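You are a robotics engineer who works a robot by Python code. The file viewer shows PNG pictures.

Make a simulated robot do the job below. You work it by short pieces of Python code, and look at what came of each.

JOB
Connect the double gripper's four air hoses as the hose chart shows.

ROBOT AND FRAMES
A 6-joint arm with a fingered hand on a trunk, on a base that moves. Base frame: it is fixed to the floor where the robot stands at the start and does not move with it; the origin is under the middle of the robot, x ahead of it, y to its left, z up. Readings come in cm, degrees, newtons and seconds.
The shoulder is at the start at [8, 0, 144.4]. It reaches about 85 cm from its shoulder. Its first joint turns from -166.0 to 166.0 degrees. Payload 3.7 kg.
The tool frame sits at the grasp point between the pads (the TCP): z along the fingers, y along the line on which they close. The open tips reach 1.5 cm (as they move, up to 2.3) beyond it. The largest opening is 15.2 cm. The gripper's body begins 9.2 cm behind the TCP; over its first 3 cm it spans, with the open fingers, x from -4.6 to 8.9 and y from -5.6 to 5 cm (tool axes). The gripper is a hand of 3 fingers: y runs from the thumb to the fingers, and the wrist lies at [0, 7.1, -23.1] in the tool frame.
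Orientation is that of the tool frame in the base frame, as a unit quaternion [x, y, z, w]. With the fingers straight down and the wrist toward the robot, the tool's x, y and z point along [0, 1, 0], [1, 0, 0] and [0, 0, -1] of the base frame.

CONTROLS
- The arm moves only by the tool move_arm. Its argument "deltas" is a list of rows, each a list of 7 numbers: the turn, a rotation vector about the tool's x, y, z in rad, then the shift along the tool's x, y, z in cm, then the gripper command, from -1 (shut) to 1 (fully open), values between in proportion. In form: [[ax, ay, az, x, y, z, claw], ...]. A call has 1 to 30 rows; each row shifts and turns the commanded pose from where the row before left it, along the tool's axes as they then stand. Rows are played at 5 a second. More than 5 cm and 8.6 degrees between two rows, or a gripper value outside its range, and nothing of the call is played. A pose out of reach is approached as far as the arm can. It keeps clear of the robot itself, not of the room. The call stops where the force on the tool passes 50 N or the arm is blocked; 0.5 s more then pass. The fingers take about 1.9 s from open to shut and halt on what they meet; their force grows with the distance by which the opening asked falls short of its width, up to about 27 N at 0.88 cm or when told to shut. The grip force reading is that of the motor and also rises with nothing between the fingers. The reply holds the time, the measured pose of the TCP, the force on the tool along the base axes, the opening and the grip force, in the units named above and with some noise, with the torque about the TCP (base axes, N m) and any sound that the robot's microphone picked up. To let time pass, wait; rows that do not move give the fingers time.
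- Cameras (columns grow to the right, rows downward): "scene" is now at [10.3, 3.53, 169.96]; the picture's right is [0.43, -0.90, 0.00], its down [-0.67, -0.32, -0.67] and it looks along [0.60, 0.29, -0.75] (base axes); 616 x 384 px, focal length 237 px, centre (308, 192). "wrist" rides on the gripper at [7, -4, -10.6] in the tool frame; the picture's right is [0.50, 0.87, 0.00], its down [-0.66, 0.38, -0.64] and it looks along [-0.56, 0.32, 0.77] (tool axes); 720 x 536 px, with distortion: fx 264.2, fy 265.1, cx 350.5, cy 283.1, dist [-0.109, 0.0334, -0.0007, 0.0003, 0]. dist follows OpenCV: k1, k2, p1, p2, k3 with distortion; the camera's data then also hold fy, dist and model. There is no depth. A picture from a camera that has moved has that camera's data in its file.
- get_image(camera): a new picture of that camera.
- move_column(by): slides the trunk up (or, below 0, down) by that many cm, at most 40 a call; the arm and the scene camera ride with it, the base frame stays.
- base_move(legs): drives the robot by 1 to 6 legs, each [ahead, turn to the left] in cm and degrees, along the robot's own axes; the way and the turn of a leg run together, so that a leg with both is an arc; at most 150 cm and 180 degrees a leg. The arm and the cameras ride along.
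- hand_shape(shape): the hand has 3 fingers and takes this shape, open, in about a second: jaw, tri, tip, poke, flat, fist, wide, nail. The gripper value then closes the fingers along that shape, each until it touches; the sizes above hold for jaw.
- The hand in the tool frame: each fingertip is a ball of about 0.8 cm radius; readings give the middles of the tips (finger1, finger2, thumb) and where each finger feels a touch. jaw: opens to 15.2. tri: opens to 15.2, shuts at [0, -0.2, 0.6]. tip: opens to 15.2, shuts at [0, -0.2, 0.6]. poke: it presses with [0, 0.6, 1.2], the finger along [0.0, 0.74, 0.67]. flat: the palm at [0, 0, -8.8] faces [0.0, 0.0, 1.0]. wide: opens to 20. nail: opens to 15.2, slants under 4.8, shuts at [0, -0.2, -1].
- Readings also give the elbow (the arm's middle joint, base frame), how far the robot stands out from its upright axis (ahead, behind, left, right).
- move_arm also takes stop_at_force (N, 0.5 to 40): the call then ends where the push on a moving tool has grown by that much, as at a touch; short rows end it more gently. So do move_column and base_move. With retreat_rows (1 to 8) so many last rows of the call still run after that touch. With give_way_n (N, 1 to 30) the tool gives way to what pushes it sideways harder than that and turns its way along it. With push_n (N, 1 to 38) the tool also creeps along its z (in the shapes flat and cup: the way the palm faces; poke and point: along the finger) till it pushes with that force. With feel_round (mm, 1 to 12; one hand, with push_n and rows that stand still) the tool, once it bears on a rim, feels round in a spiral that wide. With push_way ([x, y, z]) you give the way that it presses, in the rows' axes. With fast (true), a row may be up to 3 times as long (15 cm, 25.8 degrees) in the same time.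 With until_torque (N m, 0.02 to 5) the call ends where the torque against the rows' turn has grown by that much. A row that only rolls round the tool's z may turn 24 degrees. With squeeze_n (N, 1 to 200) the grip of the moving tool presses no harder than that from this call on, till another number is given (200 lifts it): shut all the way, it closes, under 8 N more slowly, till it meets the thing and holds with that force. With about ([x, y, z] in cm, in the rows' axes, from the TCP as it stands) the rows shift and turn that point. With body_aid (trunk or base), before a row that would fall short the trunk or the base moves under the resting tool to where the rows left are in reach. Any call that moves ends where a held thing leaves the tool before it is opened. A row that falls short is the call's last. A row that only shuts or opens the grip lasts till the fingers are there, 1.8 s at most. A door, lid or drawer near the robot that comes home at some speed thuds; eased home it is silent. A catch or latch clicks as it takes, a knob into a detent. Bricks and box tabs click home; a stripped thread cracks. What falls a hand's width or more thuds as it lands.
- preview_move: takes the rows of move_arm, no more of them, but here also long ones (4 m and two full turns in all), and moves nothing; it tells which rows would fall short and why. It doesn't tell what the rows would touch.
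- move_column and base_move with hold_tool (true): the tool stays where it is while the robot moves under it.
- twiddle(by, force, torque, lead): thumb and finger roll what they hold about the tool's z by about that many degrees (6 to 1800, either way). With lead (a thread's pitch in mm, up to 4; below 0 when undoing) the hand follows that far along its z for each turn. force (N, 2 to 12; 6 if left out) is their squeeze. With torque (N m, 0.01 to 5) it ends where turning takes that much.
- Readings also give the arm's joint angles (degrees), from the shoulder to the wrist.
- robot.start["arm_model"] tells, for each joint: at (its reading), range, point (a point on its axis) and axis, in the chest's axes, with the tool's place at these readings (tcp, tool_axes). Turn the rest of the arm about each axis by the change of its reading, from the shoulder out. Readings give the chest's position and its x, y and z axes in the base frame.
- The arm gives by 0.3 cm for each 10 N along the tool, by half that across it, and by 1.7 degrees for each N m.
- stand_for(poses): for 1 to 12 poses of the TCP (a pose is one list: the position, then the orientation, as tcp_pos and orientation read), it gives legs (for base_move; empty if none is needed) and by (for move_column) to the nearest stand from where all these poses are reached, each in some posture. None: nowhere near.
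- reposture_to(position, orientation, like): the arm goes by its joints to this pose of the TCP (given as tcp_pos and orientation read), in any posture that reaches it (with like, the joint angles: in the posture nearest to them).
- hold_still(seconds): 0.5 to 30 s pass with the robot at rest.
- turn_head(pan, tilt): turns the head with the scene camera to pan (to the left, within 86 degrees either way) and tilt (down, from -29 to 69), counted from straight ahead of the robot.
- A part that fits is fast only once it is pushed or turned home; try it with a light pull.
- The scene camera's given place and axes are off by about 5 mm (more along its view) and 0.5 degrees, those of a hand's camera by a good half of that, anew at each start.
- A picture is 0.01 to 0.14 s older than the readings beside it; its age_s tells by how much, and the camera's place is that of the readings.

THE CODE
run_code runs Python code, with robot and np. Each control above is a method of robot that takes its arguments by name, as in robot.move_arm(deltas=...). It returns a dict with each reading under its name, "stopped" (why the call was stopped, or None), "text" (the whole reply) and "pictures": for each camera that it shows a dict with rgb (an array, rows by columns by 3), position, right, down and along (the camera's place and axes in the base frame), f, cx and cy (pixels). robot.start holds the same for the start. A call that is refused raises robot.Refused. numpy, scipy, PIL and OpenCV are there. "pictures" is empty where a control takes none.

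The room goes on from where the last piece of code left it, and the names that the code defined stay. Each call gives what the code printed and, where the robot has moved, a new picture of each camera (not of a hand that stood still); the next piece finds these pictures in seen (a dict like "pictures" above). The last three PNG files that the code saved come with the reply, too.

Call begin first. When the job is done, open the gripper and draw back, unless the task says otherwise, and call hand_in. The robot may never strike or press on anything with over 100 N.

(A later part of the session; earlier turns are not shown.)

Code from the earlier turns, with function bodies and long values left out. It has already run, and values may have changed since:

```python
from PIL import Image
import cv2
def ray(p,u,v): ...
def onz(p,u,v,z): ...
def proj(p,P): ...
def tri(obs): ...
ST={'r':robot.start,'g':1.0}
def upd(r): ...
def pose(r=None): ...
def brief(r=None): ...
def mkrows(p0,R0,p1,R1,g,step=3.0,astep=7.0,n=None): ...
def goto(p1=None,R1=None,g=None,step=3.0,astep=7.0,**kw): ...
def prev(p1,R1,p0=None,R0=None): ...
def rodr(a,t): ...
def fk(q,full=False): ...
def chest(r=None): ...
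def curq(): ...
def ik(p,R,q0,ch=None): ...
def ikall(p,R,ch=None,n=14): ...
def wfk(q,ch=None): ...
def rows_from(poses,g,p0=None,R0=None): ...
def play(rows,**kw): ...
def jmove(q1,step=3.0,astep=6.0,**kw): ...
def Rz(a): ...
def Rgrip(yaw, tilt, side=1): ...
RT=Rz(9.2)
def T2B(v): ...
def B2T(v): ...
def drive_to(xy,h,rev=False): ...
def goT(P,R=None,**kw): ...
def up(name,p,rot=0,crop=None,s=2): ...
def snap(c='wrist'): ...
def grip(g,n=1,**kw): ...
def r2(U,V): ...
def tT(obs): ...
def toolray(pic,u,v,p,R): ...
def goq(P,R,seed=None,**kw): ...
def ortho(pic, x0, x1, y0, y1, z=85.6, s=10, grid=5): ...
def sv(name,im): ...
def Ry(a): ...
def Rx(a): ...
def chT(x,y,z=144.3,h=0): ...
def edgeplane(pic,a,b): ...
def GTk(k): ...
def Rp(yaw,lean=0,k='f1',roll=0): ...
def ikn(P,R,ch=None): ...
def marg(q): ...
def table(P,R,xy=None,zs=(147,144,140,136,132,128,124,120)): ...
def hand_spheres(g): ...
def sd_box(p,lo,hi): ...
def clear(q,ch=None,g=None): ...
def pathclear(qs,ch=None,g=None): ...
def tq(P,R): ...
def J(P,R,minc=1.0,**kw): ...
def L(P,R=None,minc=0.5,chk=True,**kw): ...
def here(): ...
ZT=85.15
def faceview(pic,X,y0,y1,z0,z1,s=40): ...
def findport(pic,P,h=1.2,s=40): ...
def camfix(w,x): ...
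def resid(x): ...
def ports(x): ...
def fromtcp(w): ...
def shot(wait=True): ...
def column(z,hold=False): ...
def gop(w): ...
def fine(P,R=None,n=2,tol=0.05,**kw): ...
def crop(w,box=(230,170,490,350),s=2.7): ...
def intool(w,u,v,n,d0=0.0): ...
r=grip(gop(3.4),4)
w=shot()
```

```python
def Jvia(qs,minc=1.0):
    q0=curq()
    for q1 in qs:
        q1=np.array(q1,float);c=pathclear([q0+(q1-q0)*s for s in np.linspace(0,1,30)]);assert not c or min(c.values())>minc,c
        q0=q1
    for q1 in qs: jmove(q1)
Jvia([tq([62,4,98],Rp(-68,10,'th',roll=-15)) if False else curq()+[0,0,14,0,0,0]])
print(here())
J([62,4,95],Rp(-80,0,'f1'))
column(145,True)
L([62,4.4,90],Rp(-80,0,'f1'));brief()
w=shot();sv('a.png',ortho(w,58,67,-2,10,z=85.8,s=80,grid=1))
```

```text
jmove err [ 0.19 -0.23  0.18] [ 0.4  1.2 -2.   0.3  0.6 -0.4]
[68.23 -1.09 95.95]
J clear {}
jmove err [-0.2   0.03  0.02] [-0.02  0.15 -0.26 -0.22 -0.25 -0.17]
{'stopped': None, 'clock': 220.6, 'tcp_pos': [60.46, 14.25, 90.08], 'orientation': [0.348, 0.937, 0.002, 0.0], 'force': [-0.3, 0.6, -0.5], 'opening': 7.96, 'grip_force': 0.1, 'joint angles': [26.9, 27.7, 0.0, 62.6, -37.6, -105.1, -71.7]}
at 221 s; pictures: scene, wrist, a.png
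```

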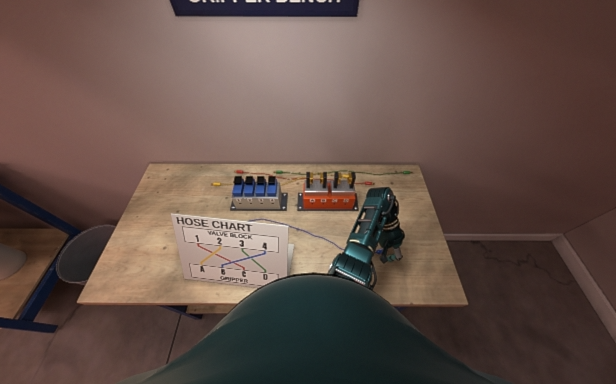

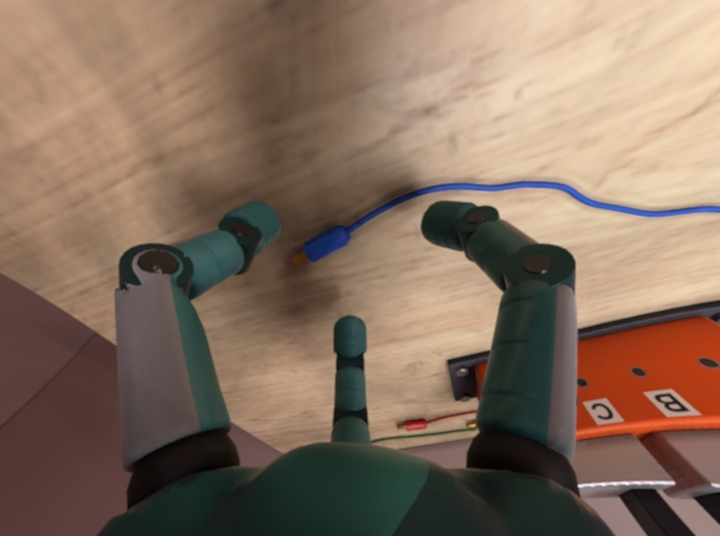

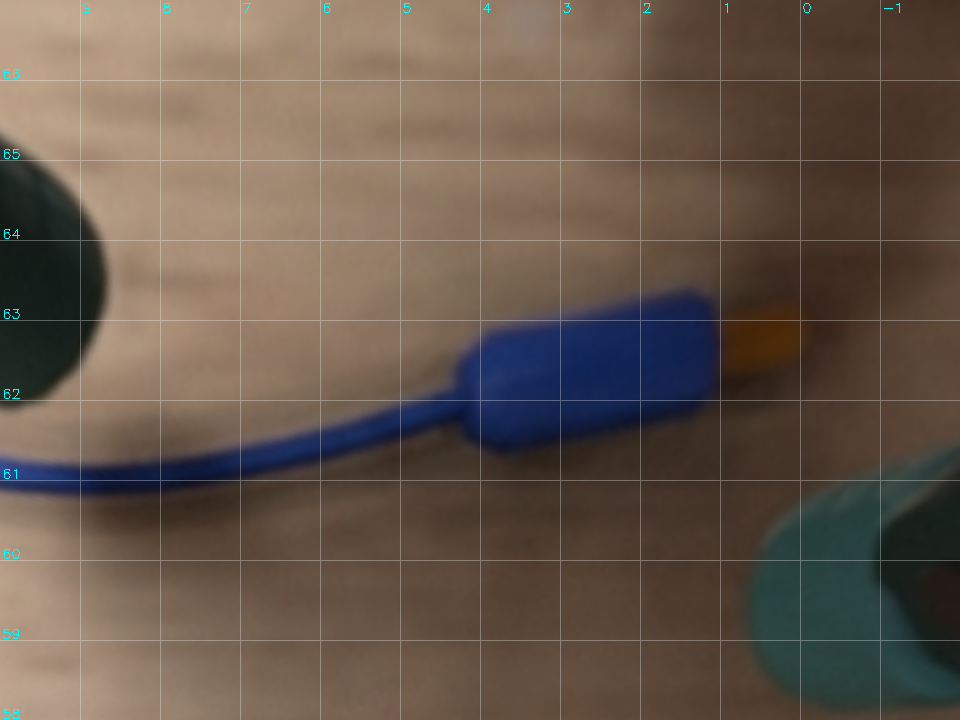

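```python
def st(r=None):
    r=r or ST['r'];print('op',r['opening'],'gf',r['grip_force'],'tips',r['fingertips'],'touch',r.get('touch'),'F',r.get('mean force',r['force']),'at',B2T(r['tcp_pos']),r['stopped'] or '',[l for l in r['text'].split('\n') if 'sound' in l or 'hear' in l or 'click' in l] or '')
grip(gop(3.0),2)
L([62,4.25,88],Rp(-79.3,0,'f1'),chk=False);fine([62,4.25,88],Rp(-79.3,0,'f1'))
L([62,4.25,86.5],chk=False,step=0.15,stop_at_force=3);st()
ims=[crop(shot())];st()
r=grip(gop(3.0),5,push_n=3);st();ims.append(crop(shot(False)))
r=grip(gop(1.0),10,push_n=3,squeeze_n=12);st();ims.append(crop(shot(False)))
r=grip(gop(1.0),5);st();ims.append(crop(shot(False)))
sv('a.png',np.vstack([np.hstack(ims[:2]),np.hstack(ims[2:])]))
```

```text
STOP stopped in row 11: the force on the tool changed by as much as was asked; the commanded pose now lies on the row's line, as far along as the tool got
off by [0.13 0.17 0.43] 0.6
op 3.12 gf 0.0 tips [[2.02, 1.12, 0.58], [-1.98, 1.2, 0.61], [0.0, -2.42, 0.57]] touch None F [-0.1, 0.2, 0.7] at [62.15  4.4  86.93] stopped in row 11: the force on the tool changed by as much as was asked; the commanded pose now lies on the row's line, as far along as the tool got 
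op 3.08 gf 0.0 tips [[2.02, 1.12, 0.58], [-1.98, 1.2, 0.61], [0.0, -2.42, 0.57]] touch None F [0.21, 0.2, 1.81] at [62.15  4.4  86.94]  
op 3.07 gf 0.0 tips [[2.02, 1.12, 0.58], [-1.98, 1.2, 0.61], [0.0, -2.42, 0.57]] touch None F [-0.19, 0.26, 2.51] at [62.14  4.41 86.95]  
op 1.2 gf 8.0 tips [[0.41, 0.29, 0.07], [-1.08, 0.63, 0.44], [0.03, -1.14, 0.51]] touch [None, [-1.17, 0.15, 1.18], [-0.46, -0.79, 0.9]] F [0.07, 0.44, 3.06] at [62.13  4.26 86.8 ]  
op 1.27 gf 7.9 tips [[0.41, 0.29, 0.07], [-1.08, 0.63, 0.44], [0.04, -1.06, 0.39]] touch [None, [-1.05, 0.13, 1.05], [-0.4, -0.87, 0.92]] F [0.16, 0.38, 3.23] at [62.13  4.27 86.79]
at 233 s; pictures: scene, wrist, a.png
```

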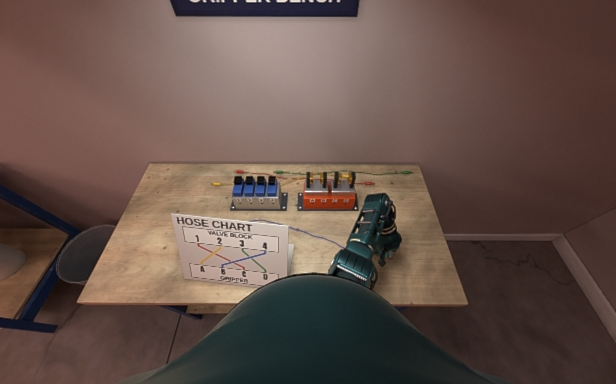

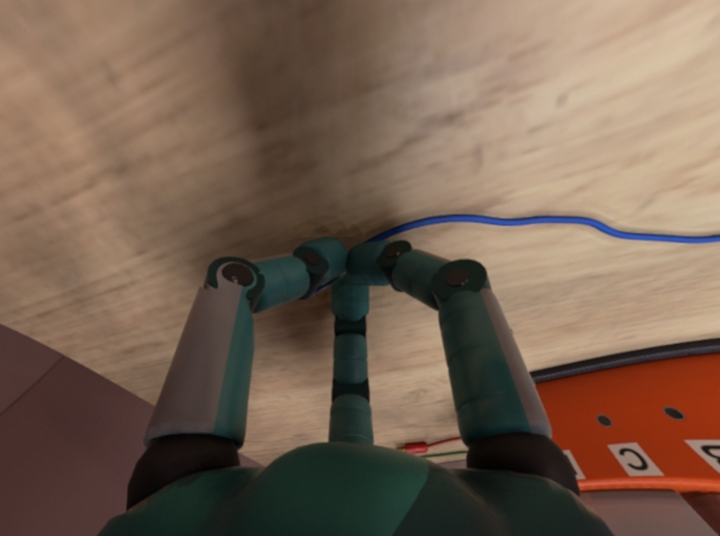

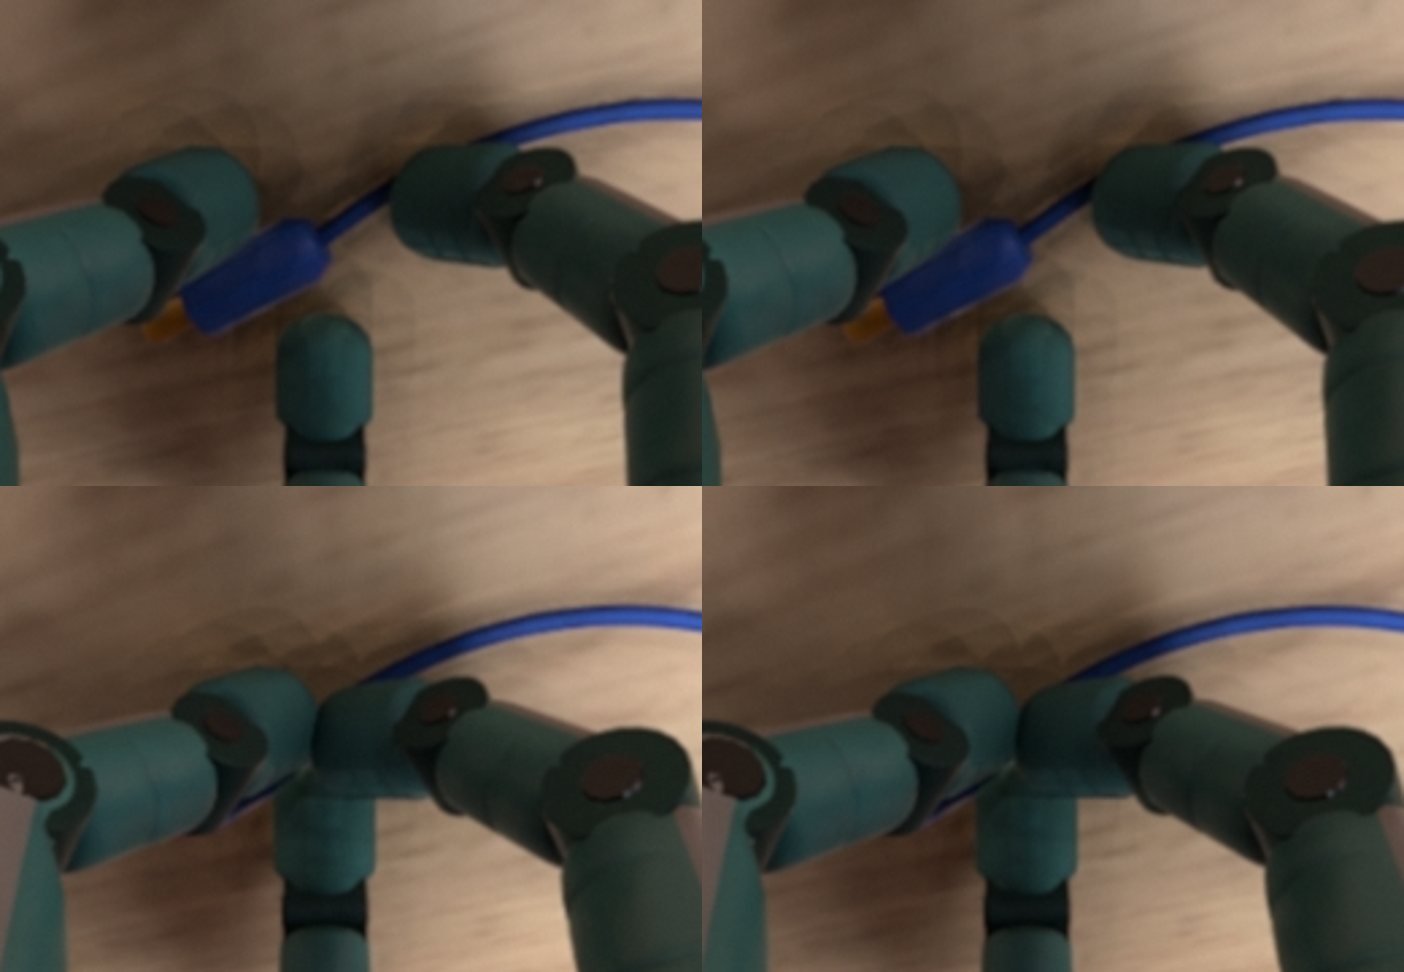

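```python
L([62,4.4,90],chk=False,step=0.8);st()
L([62,6,93],Rp(-65,10,'f1'),chk=False,step=1,astep=4);st()
w=shot();st();sv('a.png',crop(w,s=4))
```

```text
STOP stopped in row 3: the held thing left the tool; the commanded pose is now the measured one
off by [ 0.04 -0.08 -2.31] 0.1
op 0.99 gf 7.9 tips [[0.92, 0.55, 0.36], [-0.73, 0.37, 0.42], [0.06, -0.92, 0.3]] touch None F [0.6, 1.7, 0.2] at [62.03  4.32 87.69] stopped in row 3: the held thing left the tool; the commanded pose is now the measured one 
op 0.93 gf 0.1 tips [[1.1, 0.61, 0.59], [-1.13, 0.65, 0.58], [-0.03, -1.3, 0.62]] touch None F [-0.9, -0.2, -0.1] at [61.92  5.99 92.8 ]  
op 0.93 gf 0.1 tips [[1.1, 0.61, 0.59], [-1.13, 0.65, 0.58], [-0.03, -1.3, 0.62]] touch None F [-0.01, -0.04, 0.01] at [61.91  5.99 92.8 ]
at 237 s; pictures: scene, wrist, a.png
```

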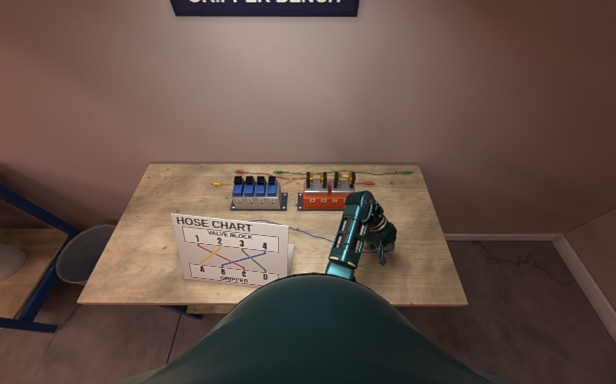

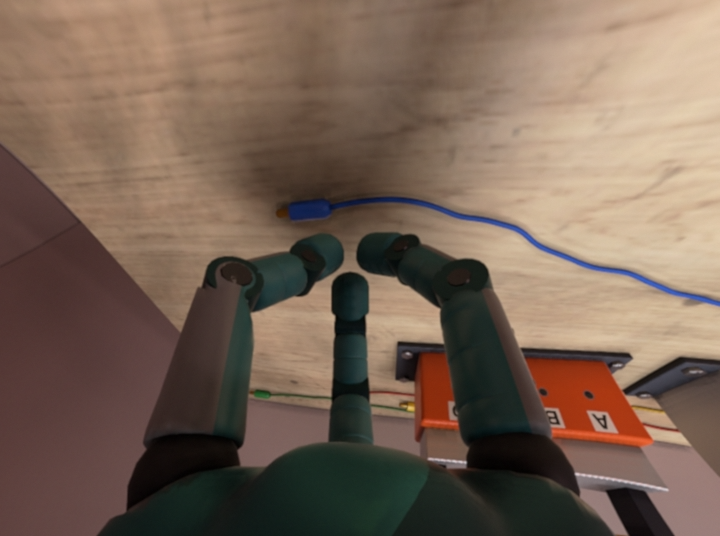

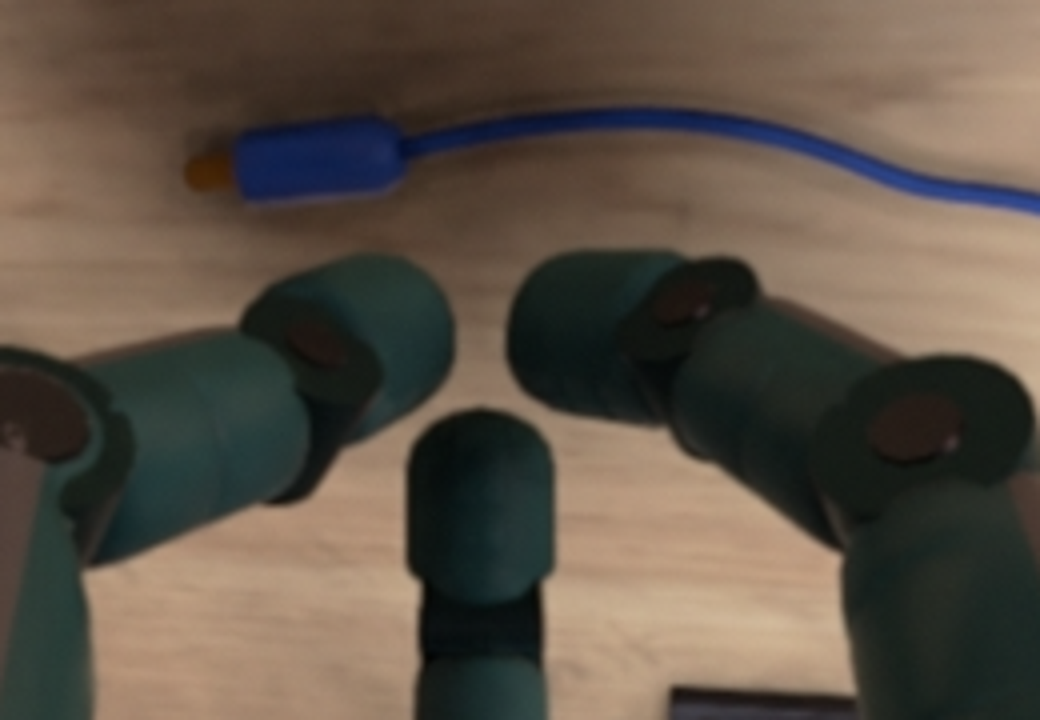

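```python
L([62,8,96],Rp(-40,10,'f1'))
ims=[]
for sh in ('flat','poke','fist','wide'):
    r=upd(robot.hand_shape(shape=sh));print(sh,r['opening'],r['fingertips']);ST['g']=1
    for g in (1,0,-0.8,-1):
        r=grip(g,3);print(sh,g,r['opening'],r['grip_force'],r['fingertips'])
        if g in(1,-0.8): ims.append(cv2.resize(snap()['rgb'],(360,268)))
upd(robot.hand_shape(shape='jaw'));ST['g']=1
sv('a.png',np.vstack([np.hstack(ims[0::2]),np.hstack(ims[1::2])]))
```

```text
flat 14.78 [[1.65, 0.86, 1.49], [-1.8, 0.95, 1.65], [0.05, 3.27, -0.89]]
flat 1 0.0 0.0 [[1.59, 0.93, 1.67], [-1.64, 0.92, 1.5], [0.01, 3.57, -1.13]]
flat 0 0.0 0.3 [[1.59, 0.93, 1.67], [-1.64, 0.92, 1.5], [0.01, 3.57, -1.13]]
flat -0.8 0.0 0.0 [[1.59, 0.93, 1.67], [-1.64, 0.92, 1.5], [0.01, 3.57, -1.13]]
flat -1 0.0 0.1 [[1.59, 0.93, 1.67], [-1.64, 0.92, 1.5], [0.01, 3.57, -1.13]]
poke 0.0 [[1.55, 0.93, -3.11], [-1.68, 0.92, -3.22], [-0.02, 0.2, 0.62]]
poke 1 0.0 0.0 [[1.67, 0.97, -3.42], [-1.73, 1.03, -3.38], [0.01, -0.06, 0.61]]
poke 0 0.0 0.0 [[1.67, 0.97, -3.42], [-1.73, 1.03, -3.38], [0.01, -0.06, 0.61]]
poke -0.8 0.0 0.1 [[1.67, 0.97, -3.42], [-1.73, 1.03, -3.38], [0.01, -0.06, 0.61]]
poke -1 0.0 0.1 [[1.67, 0.97, -3.42], [-1.73, 1.03, -3.38], [0.01, -0.06, 0.61]]
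fist 0.0 [[0.52, 0.36, 0.0], [-0.27, 0.22, -0.07], [-0.02, 1.2, -1.36]]
fist 1 0.0 0.0 [[0.66, 0.27, -0.93], [-0.29, 0.2, -0.87], [-0.07, 1.38, -2.13]]
fist 0 0.0 0.0 [[0.56, 0.27, -1.07], [-0.29, 0.2, -0.87], [-0.07, 1.38, -2.13]]
fist -0.8 0.0 0.1 [[0.56, 0.27, -1.07], [-0.29, 0.2, -0.87], [-0.07, 1.38, -2.13]]
fist -1 0.0 0.0 [[0.56, 0.27, -1.07], [-0.33, 0.23, -1.03], [0.09, 1.42, -2.15]]
wide 16.04 [[7.11, 4.22, 0.53], [-7.91, 4.44, 0.32], [0.01, -9.66, -0.31]]
wide 1 19.97 0.0 [[9.39, 5.46, -0.94], [-9.55, 5.51, -0.94], [-0.02, -10.79, -1.18]]
wide 0 10.01 0.0 [[4.96, 2.91, 0.49], [-5.01, 2.9, 0.56], [-0.04, -5.77, 0.62]]
wide -0.8 1.85 0.0 [[1.19, 0.74, 0.44], [-1.2, 0.69, 0.4], [0.02, -1.47, 0.52]]
wide -1 0.0 11.9 [[0.61, 0.43, 0.74], [-0.62, 0.32, 0.64], [-0.05, -0.64, 0.7]]
at 291 s; pictures: scene, wrist, a.png
```

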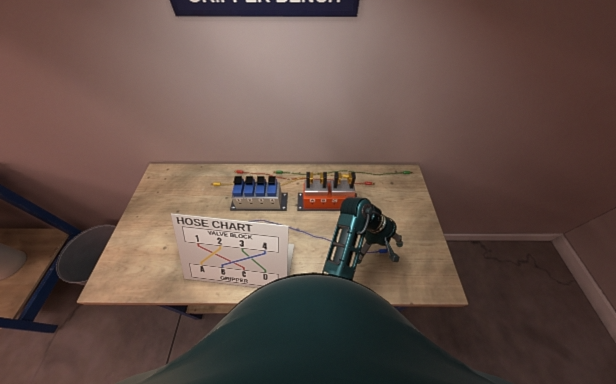

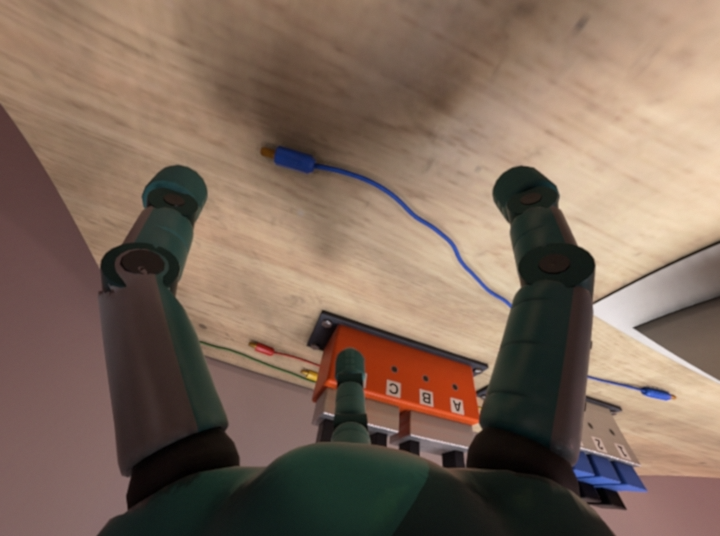

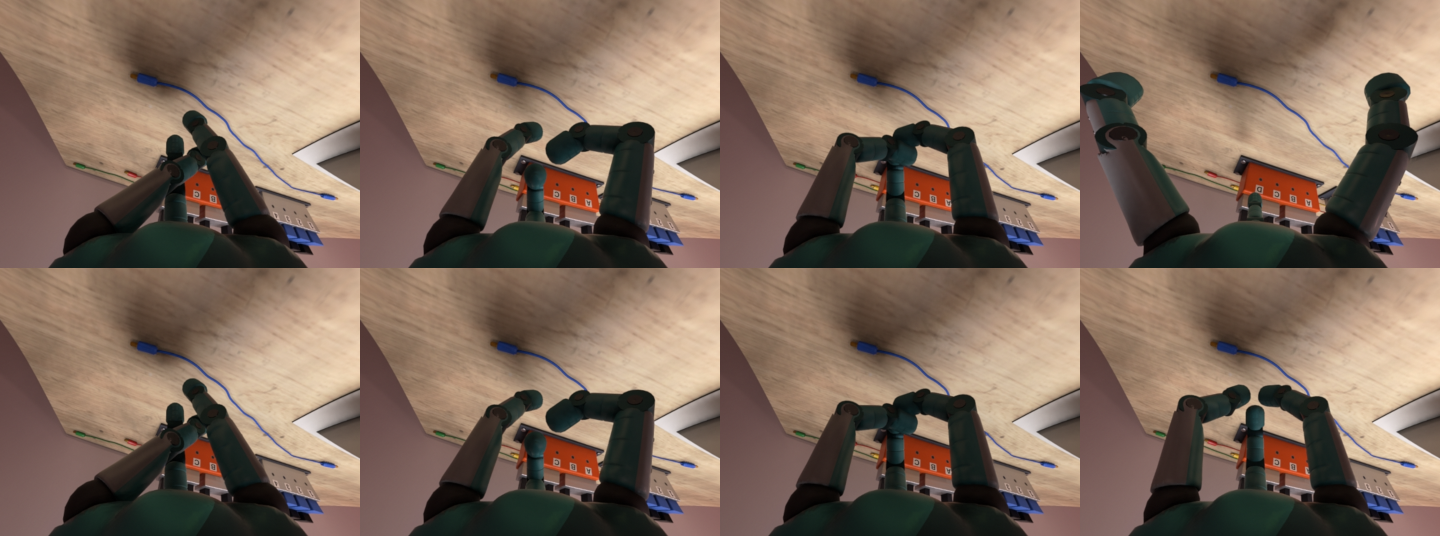

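```python
def Rc(yaw,lean,k='f1',roll=0): return RT@Rz(yaw)@Rx(roll)@Ry(-lean)@Rz(180)@GTk(k)
def pin(k='f1',r=1.5,z=0.6): return GTk(k)[0]*r/2+np.array([0,0,z])   # midpoint of the pair's tip centres (tool)
def tcp_for(Ppin,R,k='f1',r=1.5): return np.array(Ppin,float)-B2T(R@pin(k,r))
w=shot();sv('a.png',ortho(w,56,67,-4,10,z=85.8,s=70,grid=1))
for k in ('f1','th','f2'):
    for n,P,y in [('pick',[62,3,86],-85),('pick73',[73,2,86],-90),('B',[77.8,23.7,90],0),('4',[77.8,44,90],0),('1',[77.8,57,90],0),('left',[73,60,86],90)]:
        R=Rc(y,33,k);print(k,n,table(tcp_for(P,R,k),R),ikn(tcp_for(P,R,k),R)[0])
```

```text
f1 pick 147:61(e80) 144:55(e87) 140:46(e96) 136:38(e104) 132:30(e110) 128:21(e116) 124:13(e121) 120:5(e124) [ 31.95   5.65  84.86  14.52 -58.15  99.23]
f1 pick73 147:43(e45) 144:55(e57) 140:57(e68) 136:48(e77) 132:40(e84) 128:33(e90) 124:25(e94) 120:18(e98) [ 24.33  26.88  53.05   7.34 -45.34 112.41]
f1 B 147:28(e62) 144:22(e70) 140:15(e79) 136:8(e86) 132:2(e91) 128:-3(e96) 124:-9(e99) 120:-13(e102) [ 15.8   23.65  67.38  35.15 -91.17  35.19]
f1 4 147:42(e64) 144:37(e72) 140:29(e80) 136:22(e87) 132:16(e93) 128:9(e98) 124:3(e101) 120:-2(e104) [-11.61  22.42  69.39  31.89 -76.47  58.53]
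f1 1 147:43(e45) 144:50(e55) 140:42(e66) 136:34(e74) 132:27(e80) 128:21(e85) 124:15(e88) 120:9(e91) [-27.31  32.45  52.12  28.62 -62.29  69.12]
f1 left 147:- 144:- 140:- 136:- 132:- 128:-1(e32) 124:-10(e43) 120:-17(e50) None
th pick 147:47(e58) 144:46(e68) 140:43(e80) 136:40(e89) 132:37(e98) 128:34(e105) 124:31(e111) 120:27(e116) [ 13.68  10.92  64.88 -77.   -68.75 -80.99]
th pick73 147:- 144:- 140:27(e29) 136:37(e50) 132:35(e62) 128:32(e71) 124:29(e77) 120:27(e83) None
th B 147:39(e75) 144:23(e83) 140:13(e92) 136:8(e100) 132:4(e107) 128:2(e113) 124:0(e118) 120:-2(e123) [  9.64   6.29  80.15  33.39 -16.21 144.95]
th 4 147:65(e67) 144:54(e76) 140:40(e86) 136:31(e94) 132:24(e101) 128:18(e107) 124:14(e112) 120:10(e116) [ -24.22   11.5    73.17  -62.17  -26.77 -112.97]
th 1 147:38(e40) 144:51(e53) 140:64(e66) 136:53(e75) 132:44(e83) 128:37(e89) 124:30(e94) 120:25(e98) [-40.15  26.81  49.07 -80.31 -39.1  -88.37]
th left 147:- 144:- 140:- 136:42(e45) 132:39(e58) 128:37(e67) 124:34(e74) 120:31(e80) None
f2 pick 147:14(e46) 144:6(e58) 140:-3(e69) 136:-11(e78) 132:-18(e85) 128:-24(e90) 124:-30(e95) 120:-35(e98) [  22.32   26.38   53.92  -23.62 -106.61   11.75]
f2 pick73 147:- 144:- 140:- 136:- 132:2(e30) 128:-9(e44) 124:-16(e52) 120:-22(e57) None
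f2 B 147:34(e67) 144:29(e75) 140:21(e83) 136:15(e90) 132:8(e96) 128:2(e100) 124:-3(e104) 120:-8(e106) [ -0.7   20.6   72.31 -34.22 -84.53 -47.97]
f2 4 147:27(e47) 144:20(e57) 140:12(e67) 136:5(e75) 132:-1(e81) 128:-6(e86) 124:-11(e89) 120:-15(e92) [-26.49  31.57  53.73 -34.36 -93.03 -22.45]
f2 1 147:- 144:- 140:19(e21) 136:11(e42) 132:3(e52) 128:-3(e59) 124:-8(e64) 120:-13(e67) None
f2 left 147:32(e34) 144:47(e49) 140:59(e62) 136:50(e71) 132:42(e79) 128:34(e85) 124:27(e89) 120:21(e93) [ -28.08   31.7    44.41  -11.65  -42.29 -105.12]
at 291 s; pictures: scene, wrist, a.png
```

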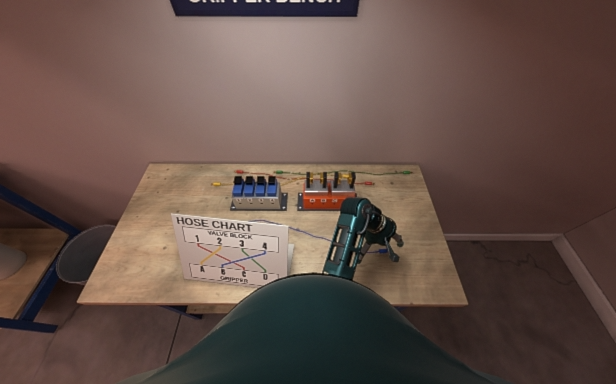

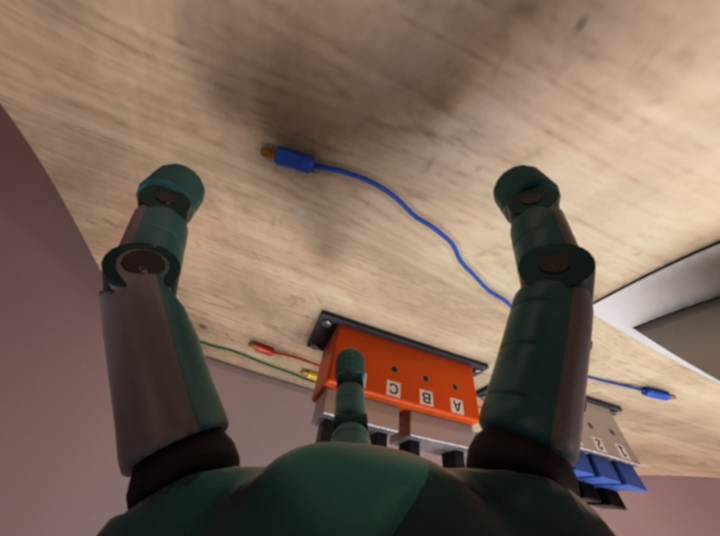

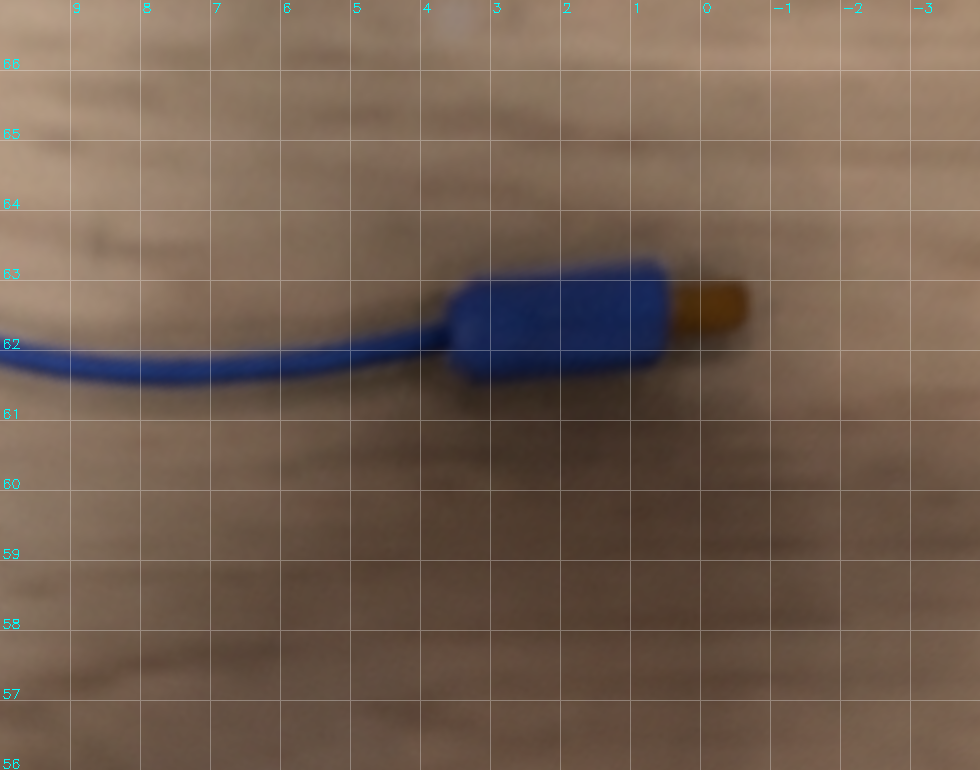

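```python
def dirv(y): return np.array([np.cos(np.radians(y)),np.sin(np.radians(y)),0])
grip(gop(6),2)
rear=np.array([62.25,3.55,0]);yaw=-84.6
R=Rc(yaw,35,'f1');Pp=rear+0.9*dirv(yaw)+[0,0,ZT+0.83]
T=tcp_for(Pp,R);print(T)
L([62,8,102],Rp(-40,20,'f1'))
J(T+[0,0,10],R)
L(T+[0,0,3],R,chk=False);fine(T+[0,0,3],R);brief()
w=shot();sv('a.png',ortho(w,58,67,-3,9,z=85.8,s=80,grid=1))
```

```text
[62.36  2.38 86.9 ]
J clear {}
jmove err [-0.14  0.21 -0.1 ] [ 0.17  0.1  -0.09  0.36 -0.36  0.08]
{'stopped': None, 'clock': 306.0, 'tcp_pos': [61.25, 12.35, 89.73], 'orientation': [0.881, -0.364, 0.182, 0.241], 'force': [0.4, -0.5, 1.9], 'opening': 5.92, 'grip_force': 0.2, 'joint angles': [31.3, 5.6, 0.0, 90.4, 12.2, -62.5, 100.2]}
at 307 s; pictures: scene, wrist, a.png
```

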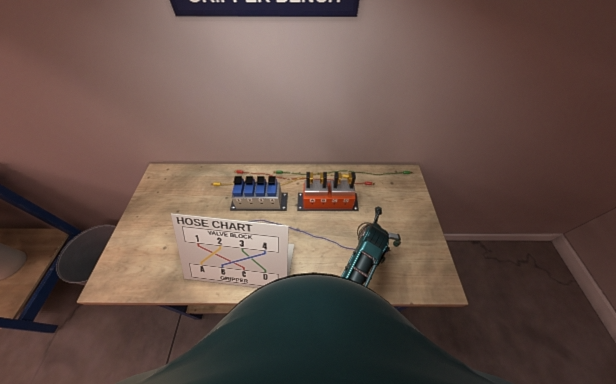

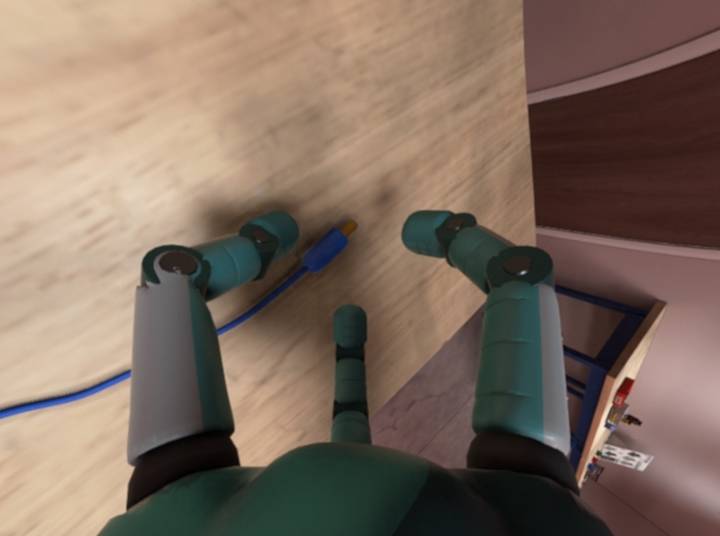

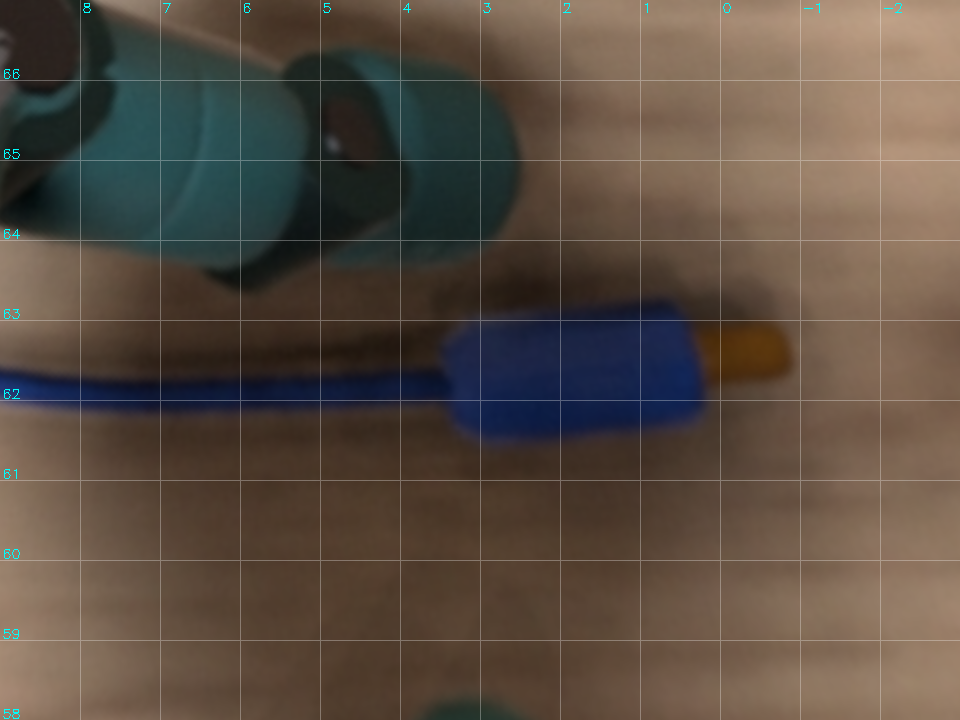

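```python
def down_tool(): return [float(x) for x in pose()[1].T@np.array([0,0,-1.])]
rear=np.array([62.22,3.42,0]);Pp=rear+0.9*dirv(yaw)+[0,0,ZT+0.83];T=tcp_for(Pp,R)
grip(gop(2.6),2)
L(T+[0,0,1.2],R,chk=False);fine(T+[0,0,1.2],R)
L(T+[0,0,-0.3],R,chk=False,step=0.15,stop_at_force=3);st()
ims=[crop(shot())]
r=grip(gop(2.1),6,push_n=4,push_way=down_tool());st()
r=grip(gop(2.1),6,push_n=4,push_way=down_tool());st();ims.append(crop(shot(False)))
r=grip(-1,8,squeeze_n=8);st();ims.append(crop(shot(False)))
r=grip(-1,5);st();ims.append(crop(shot(False)))
sv('a.png',np.vstack([np.hstack(ims[:2]),np.hstack(ims[2:])]))
```

```text
STOP stopped in row 10: the force on the tool changed by as much as was asked; the commanded pose now lies on the row's line, as far along as the tool got
off by [0.1  0.04 0.58] 0.2
op 2.55 gf 0.0 tips [[1.87, 1.05, 0.59], [-1.92, 1.15, 0.56], [-0.05, -2.05, 0.62]] touch [None, None, [-0.58, -2.23, 1.62]] F [-0.1, -0.3, 1.1] at [62.44  2.28 87.18] stopped in row 10: the force on the tool changed by as much as was asked; the commanded pose now lies on the row's line, as far along as the tool got 
op 1.99 gf 3.1 tips [[1.14, 0.78, 0.39], [-1.5, 0.77, 0.47], [-0.03, -1.6, 0.57]] touch [[0.82, 0.82, 1.41], [-0.96, 0.2, 0.42], [-0.41, -1.24, 0.88]] F [-0.31, 0.25, 2.28] at [62.48  2.36 86.89]  
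op 2.0 gf 0.4 tips [[1.51, 0.87, 0.6], [-1.51, 0.94, 0.48], [-0.03, -1.6, 0.57]] touch [None, [-1.27, 0.33, 0.84], [-0.41, -1.47, 1.15]] F [-0.21, 0.29, 3.41] at [62.47  2.36 86.92]  
op 1.82 gf 7.2 tips [[1.18, 0.75, 0.44], [-1.36, 0.69, 0.55], [-0.06, -1.49, 0.41]] touch [[0.75, 0.82, 1.29], [-0.95, 0.18, 0.49], [-0.36, -1.22, 0.79]] F [-0.12, 0.33, 4.03] at [62.48  2.34 86.9 ]  
op 1.85 gf 8.3 tips [[0.99, 0.63, 0.39], [-1.33, 0.77, 0.41], [-0.06, -1.49, 0.41]] touch [[0.75, 0.71, 1.34], [-1.04, 0.19, 0.58], [-0.43, -0.95, 0.6]] F [-0.54, 0.15, 4.1] at [62.47  2.32 86.92]
at 319 s; pictures: scene, wrist, a.png
```

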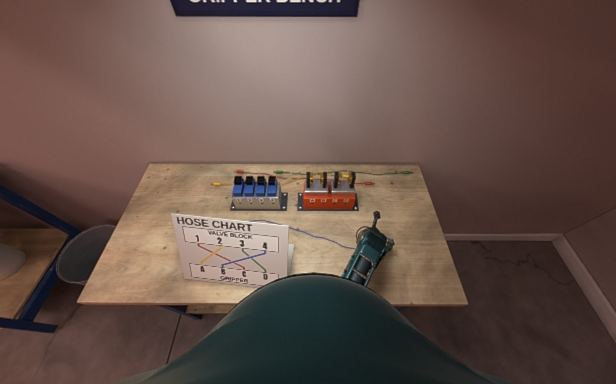

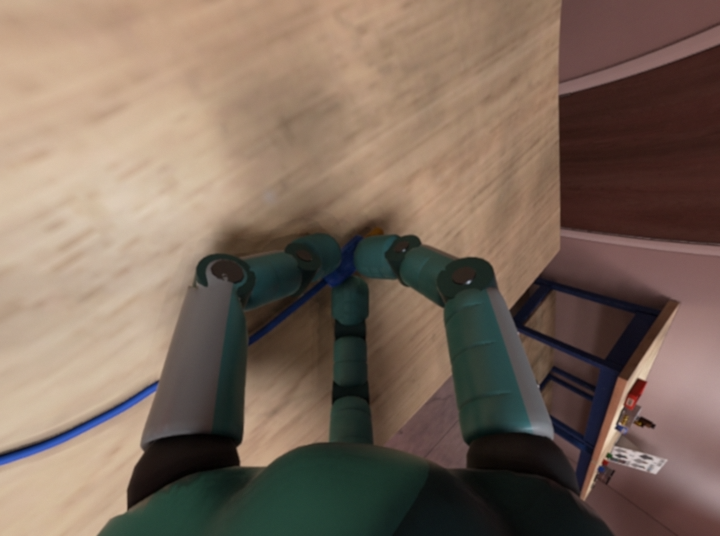

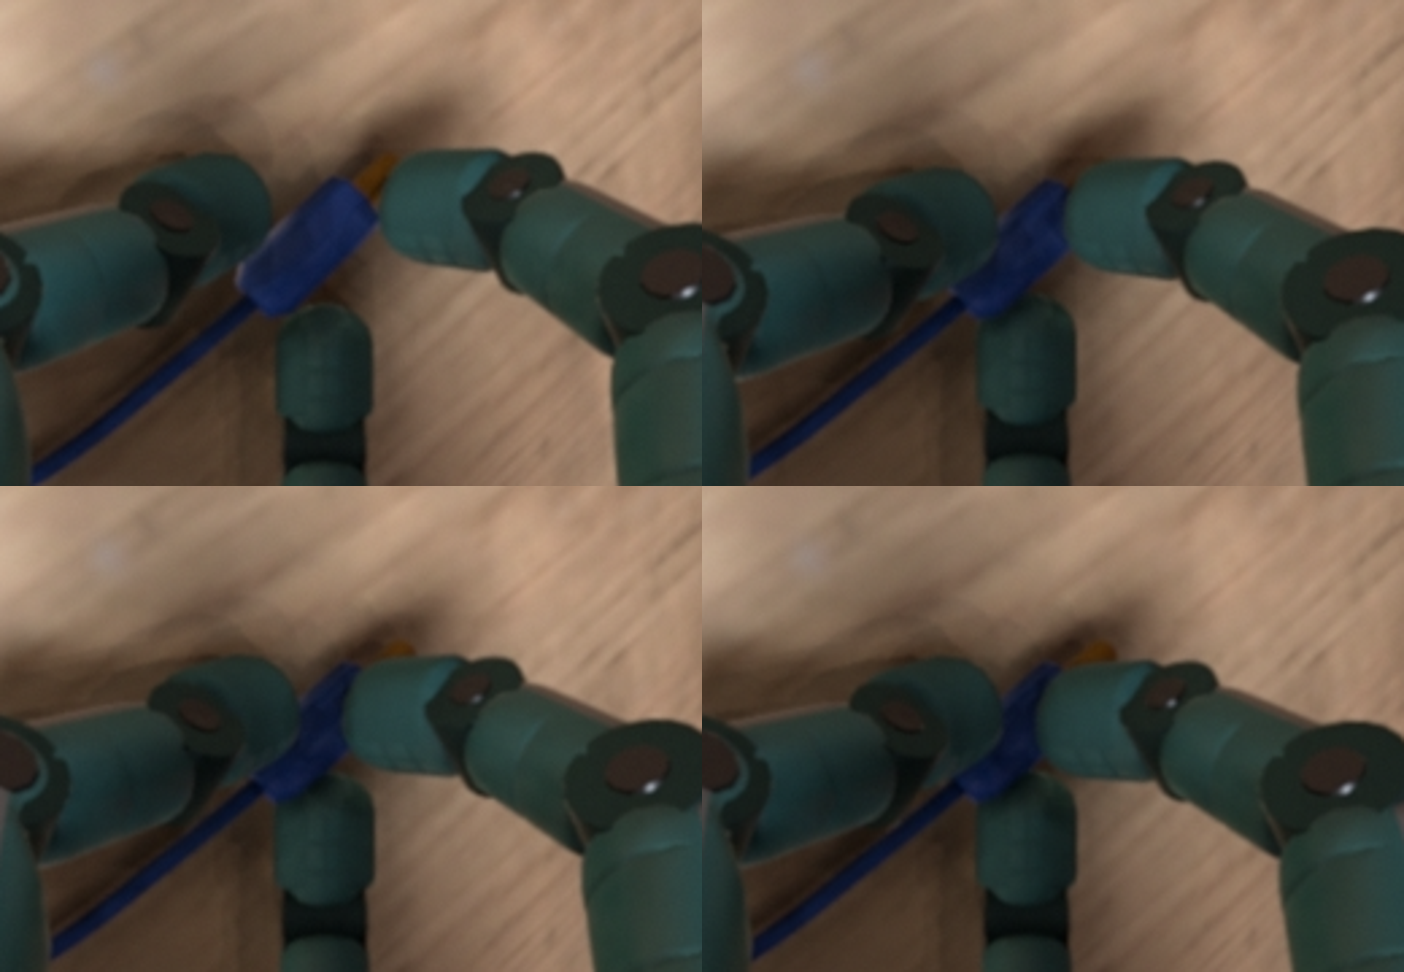

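```python
ims=[]
P0=here()
for dz in (0.6,2.0,5):
    L(P0+[0,0,dz],chk=False,step=0.4);ims.append(crop(shot()));st()
grip(-1,10);ims.append(crop(shot()));st()
sv('a.png',np.vstack([np.hstack(ims[:2]),np.hstack(ims[2:])]))
```

```text
off by [-0.16 -0.07 -0.26] 0.5
op 1.75 gf 8.0 tips [[0.59, 0.38, 0.23], [-1.12, 0.62, 0.38], [-0.06, -1.49, 0.41]] touch [[0.42, 0.15, 1.11], [-0.89, 0.01, 0.6], [-0.39, -0.96, 0.69]] F [0.13, -0.01, 0.22] at [62.3   2.27 87.26]  
op 1.72 gf 7.9 tips [[0.44, 0.32, 0.07], [-1.12, 0.62, 0.38], [0.02, -1.41, 0.53]] touch [None, [-0.92, 0.08, 0.74], [-0.48, -1.02, 0.71]] F [-0.02, 0.31, 0.04] at [62.61  2.45 89.1 ]  
op 1.69 gf 8.6 tips [[0.43, 0.26, 0.06], [-1.12, 0.62, 0.38], [0.04, -1.37, 0.42]] touch [None, [-0.85, 0.12, 0.55], [-0.36, -1.01, 0.62]] F [0.41, -0.02, -0.35] at [62.39  2.15 91.8 ]  
op 1.64 gf 8.3 tips [[0.43, 0.26, 0.06], [-1.12, 0.62, 0.38], [0.05, -1.29, 0.42]] touch [None, [-0.85, 0.15, 0.61], [-0.45, -0.83, 0.63]] F [0.21, 0.03, -0.02] at [62.4   2.15 91.8 ]
at 328 s; pictures: scene, wrist, a.png
```

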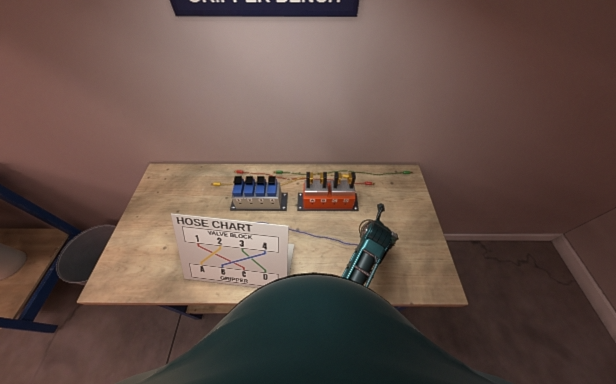

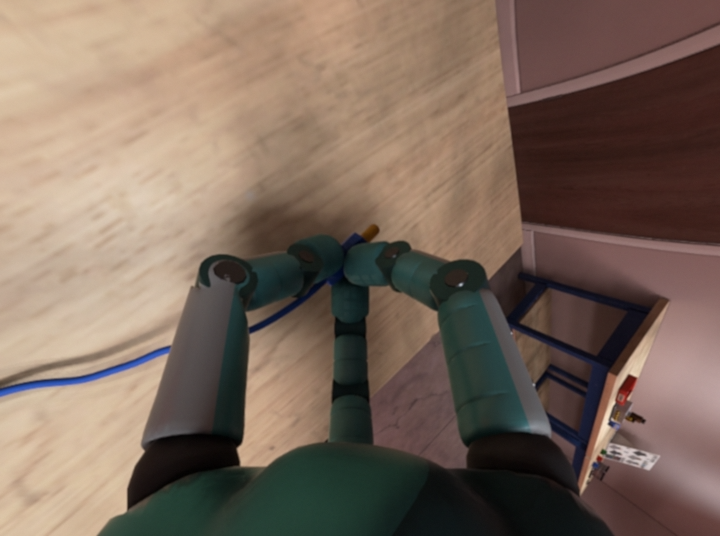

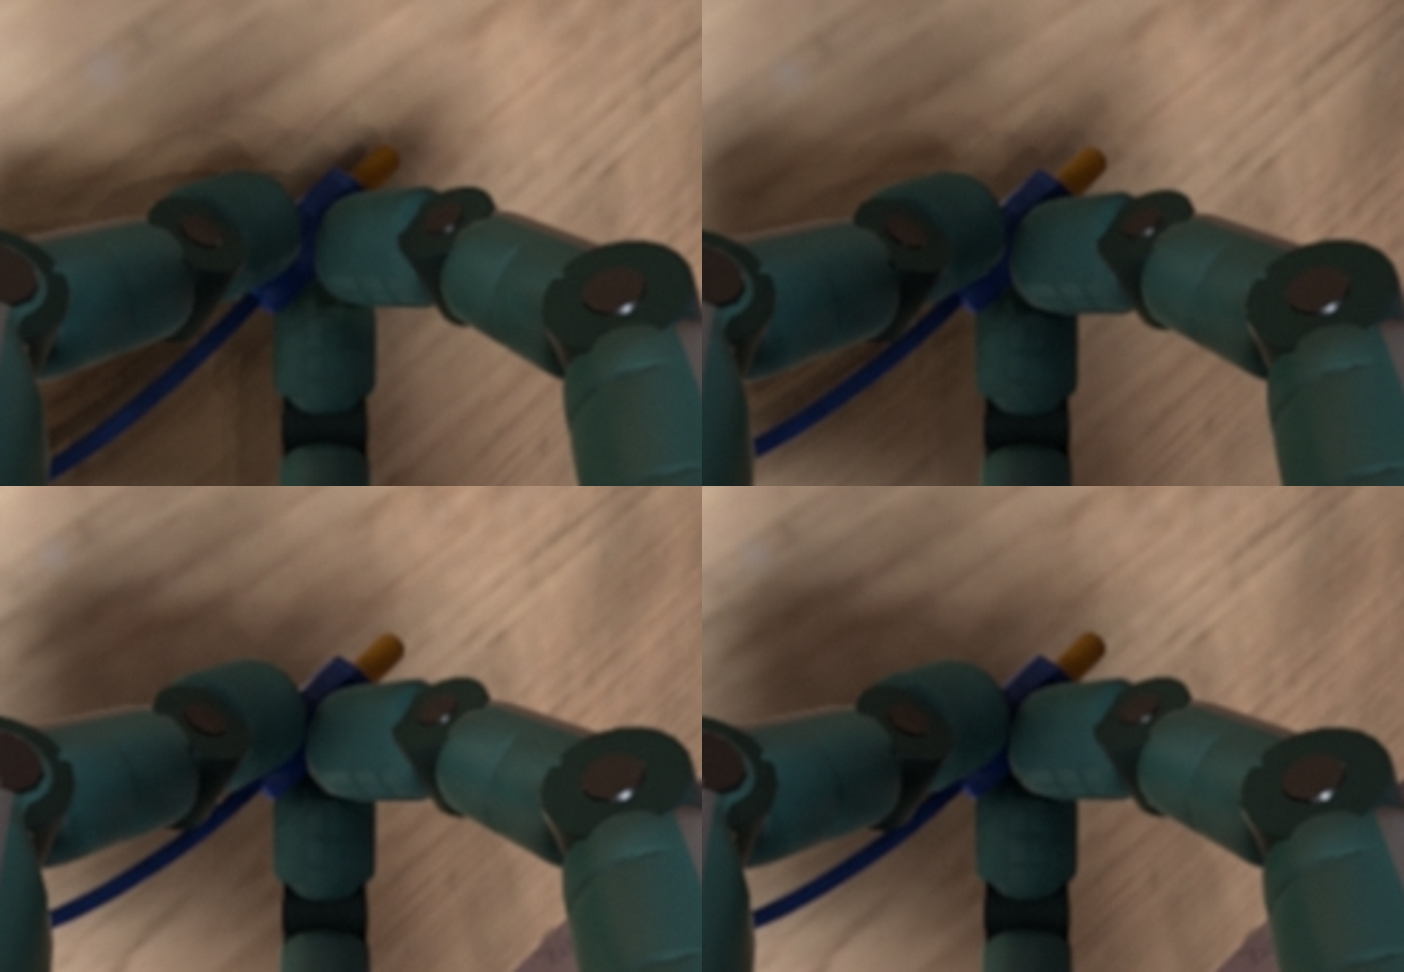

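```python
ims=[]
def crop2(w,box=(315,205,405,295),s=8,grid=10):
    im=np.array(Image.fromarray(w['rgb']).crop(box).resize((int((box[2]-box[0])*s),int((box[3]-box[1])*s)),Image.BICUBIC)).astype(np.float32)
    im=(255*(im/255)**0.7).astype(np.uint8)
    if grid:
        ov=im.copy()
        for u in range(-(-box[0]//grid)*grid,box[2],grid):
            x=int((u-box[0]+.5)*s);cv2.line(ov,(x,0),(x,im.shape[0]),(255,255,255),1)
            for a in(im,ov): cv2.putText(a,str(u),(x+2,12),0,0.4,(0,255,255),1)
        for v in range(-(-box[1]//grid)*grid,box[3],grid):
            y=int((v-box[1]+.5)*s);cv2.line(ov,(0,y),(im.shape[1],y),(255,255,255),1)
            for a in(im,ov): cv2.putText(a,str(v),(2,y-2),0,0.4,(0,255,255),1)
        im=cv2.addWeighted(im,0.75,ov,0.25,0)
    return im
w=shot();ims.append(crop2(w))
grip(-1,10,squeeze_n=18);st();w=shot();ims.append(crop2(w));st()
sv('a.png',np.hstack(ims))
```

```text
op 1.46 gf 17.9 tips [[0.1, 0.13, -0.09], [-1.15, 0.62, 0.53], [-0.03, -1.14, 0.41]] touch [[-0.09, -0.24, 0.51], [-0.93, 0.09, 1.01], [-0.34, -0.82, 0.6]] F [-0.09, 0.0, -0.06] at [62.4   2.15 91.8 ]  
op 1.46 gf 18.1 tips [[0.1, 0.13, -0.09], [-1.15, 0.62, 0.53], [-0.03, -1.14, 0.41]] touch [None, [-1.01, 0.12, 0.94], [-0.3, -0.8, 0.65]] F [-0.09, 0.19, -0.32] at [62.4   2.15 91.8 ]
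at 332 s; pictures: scene, wrist, a.png
```

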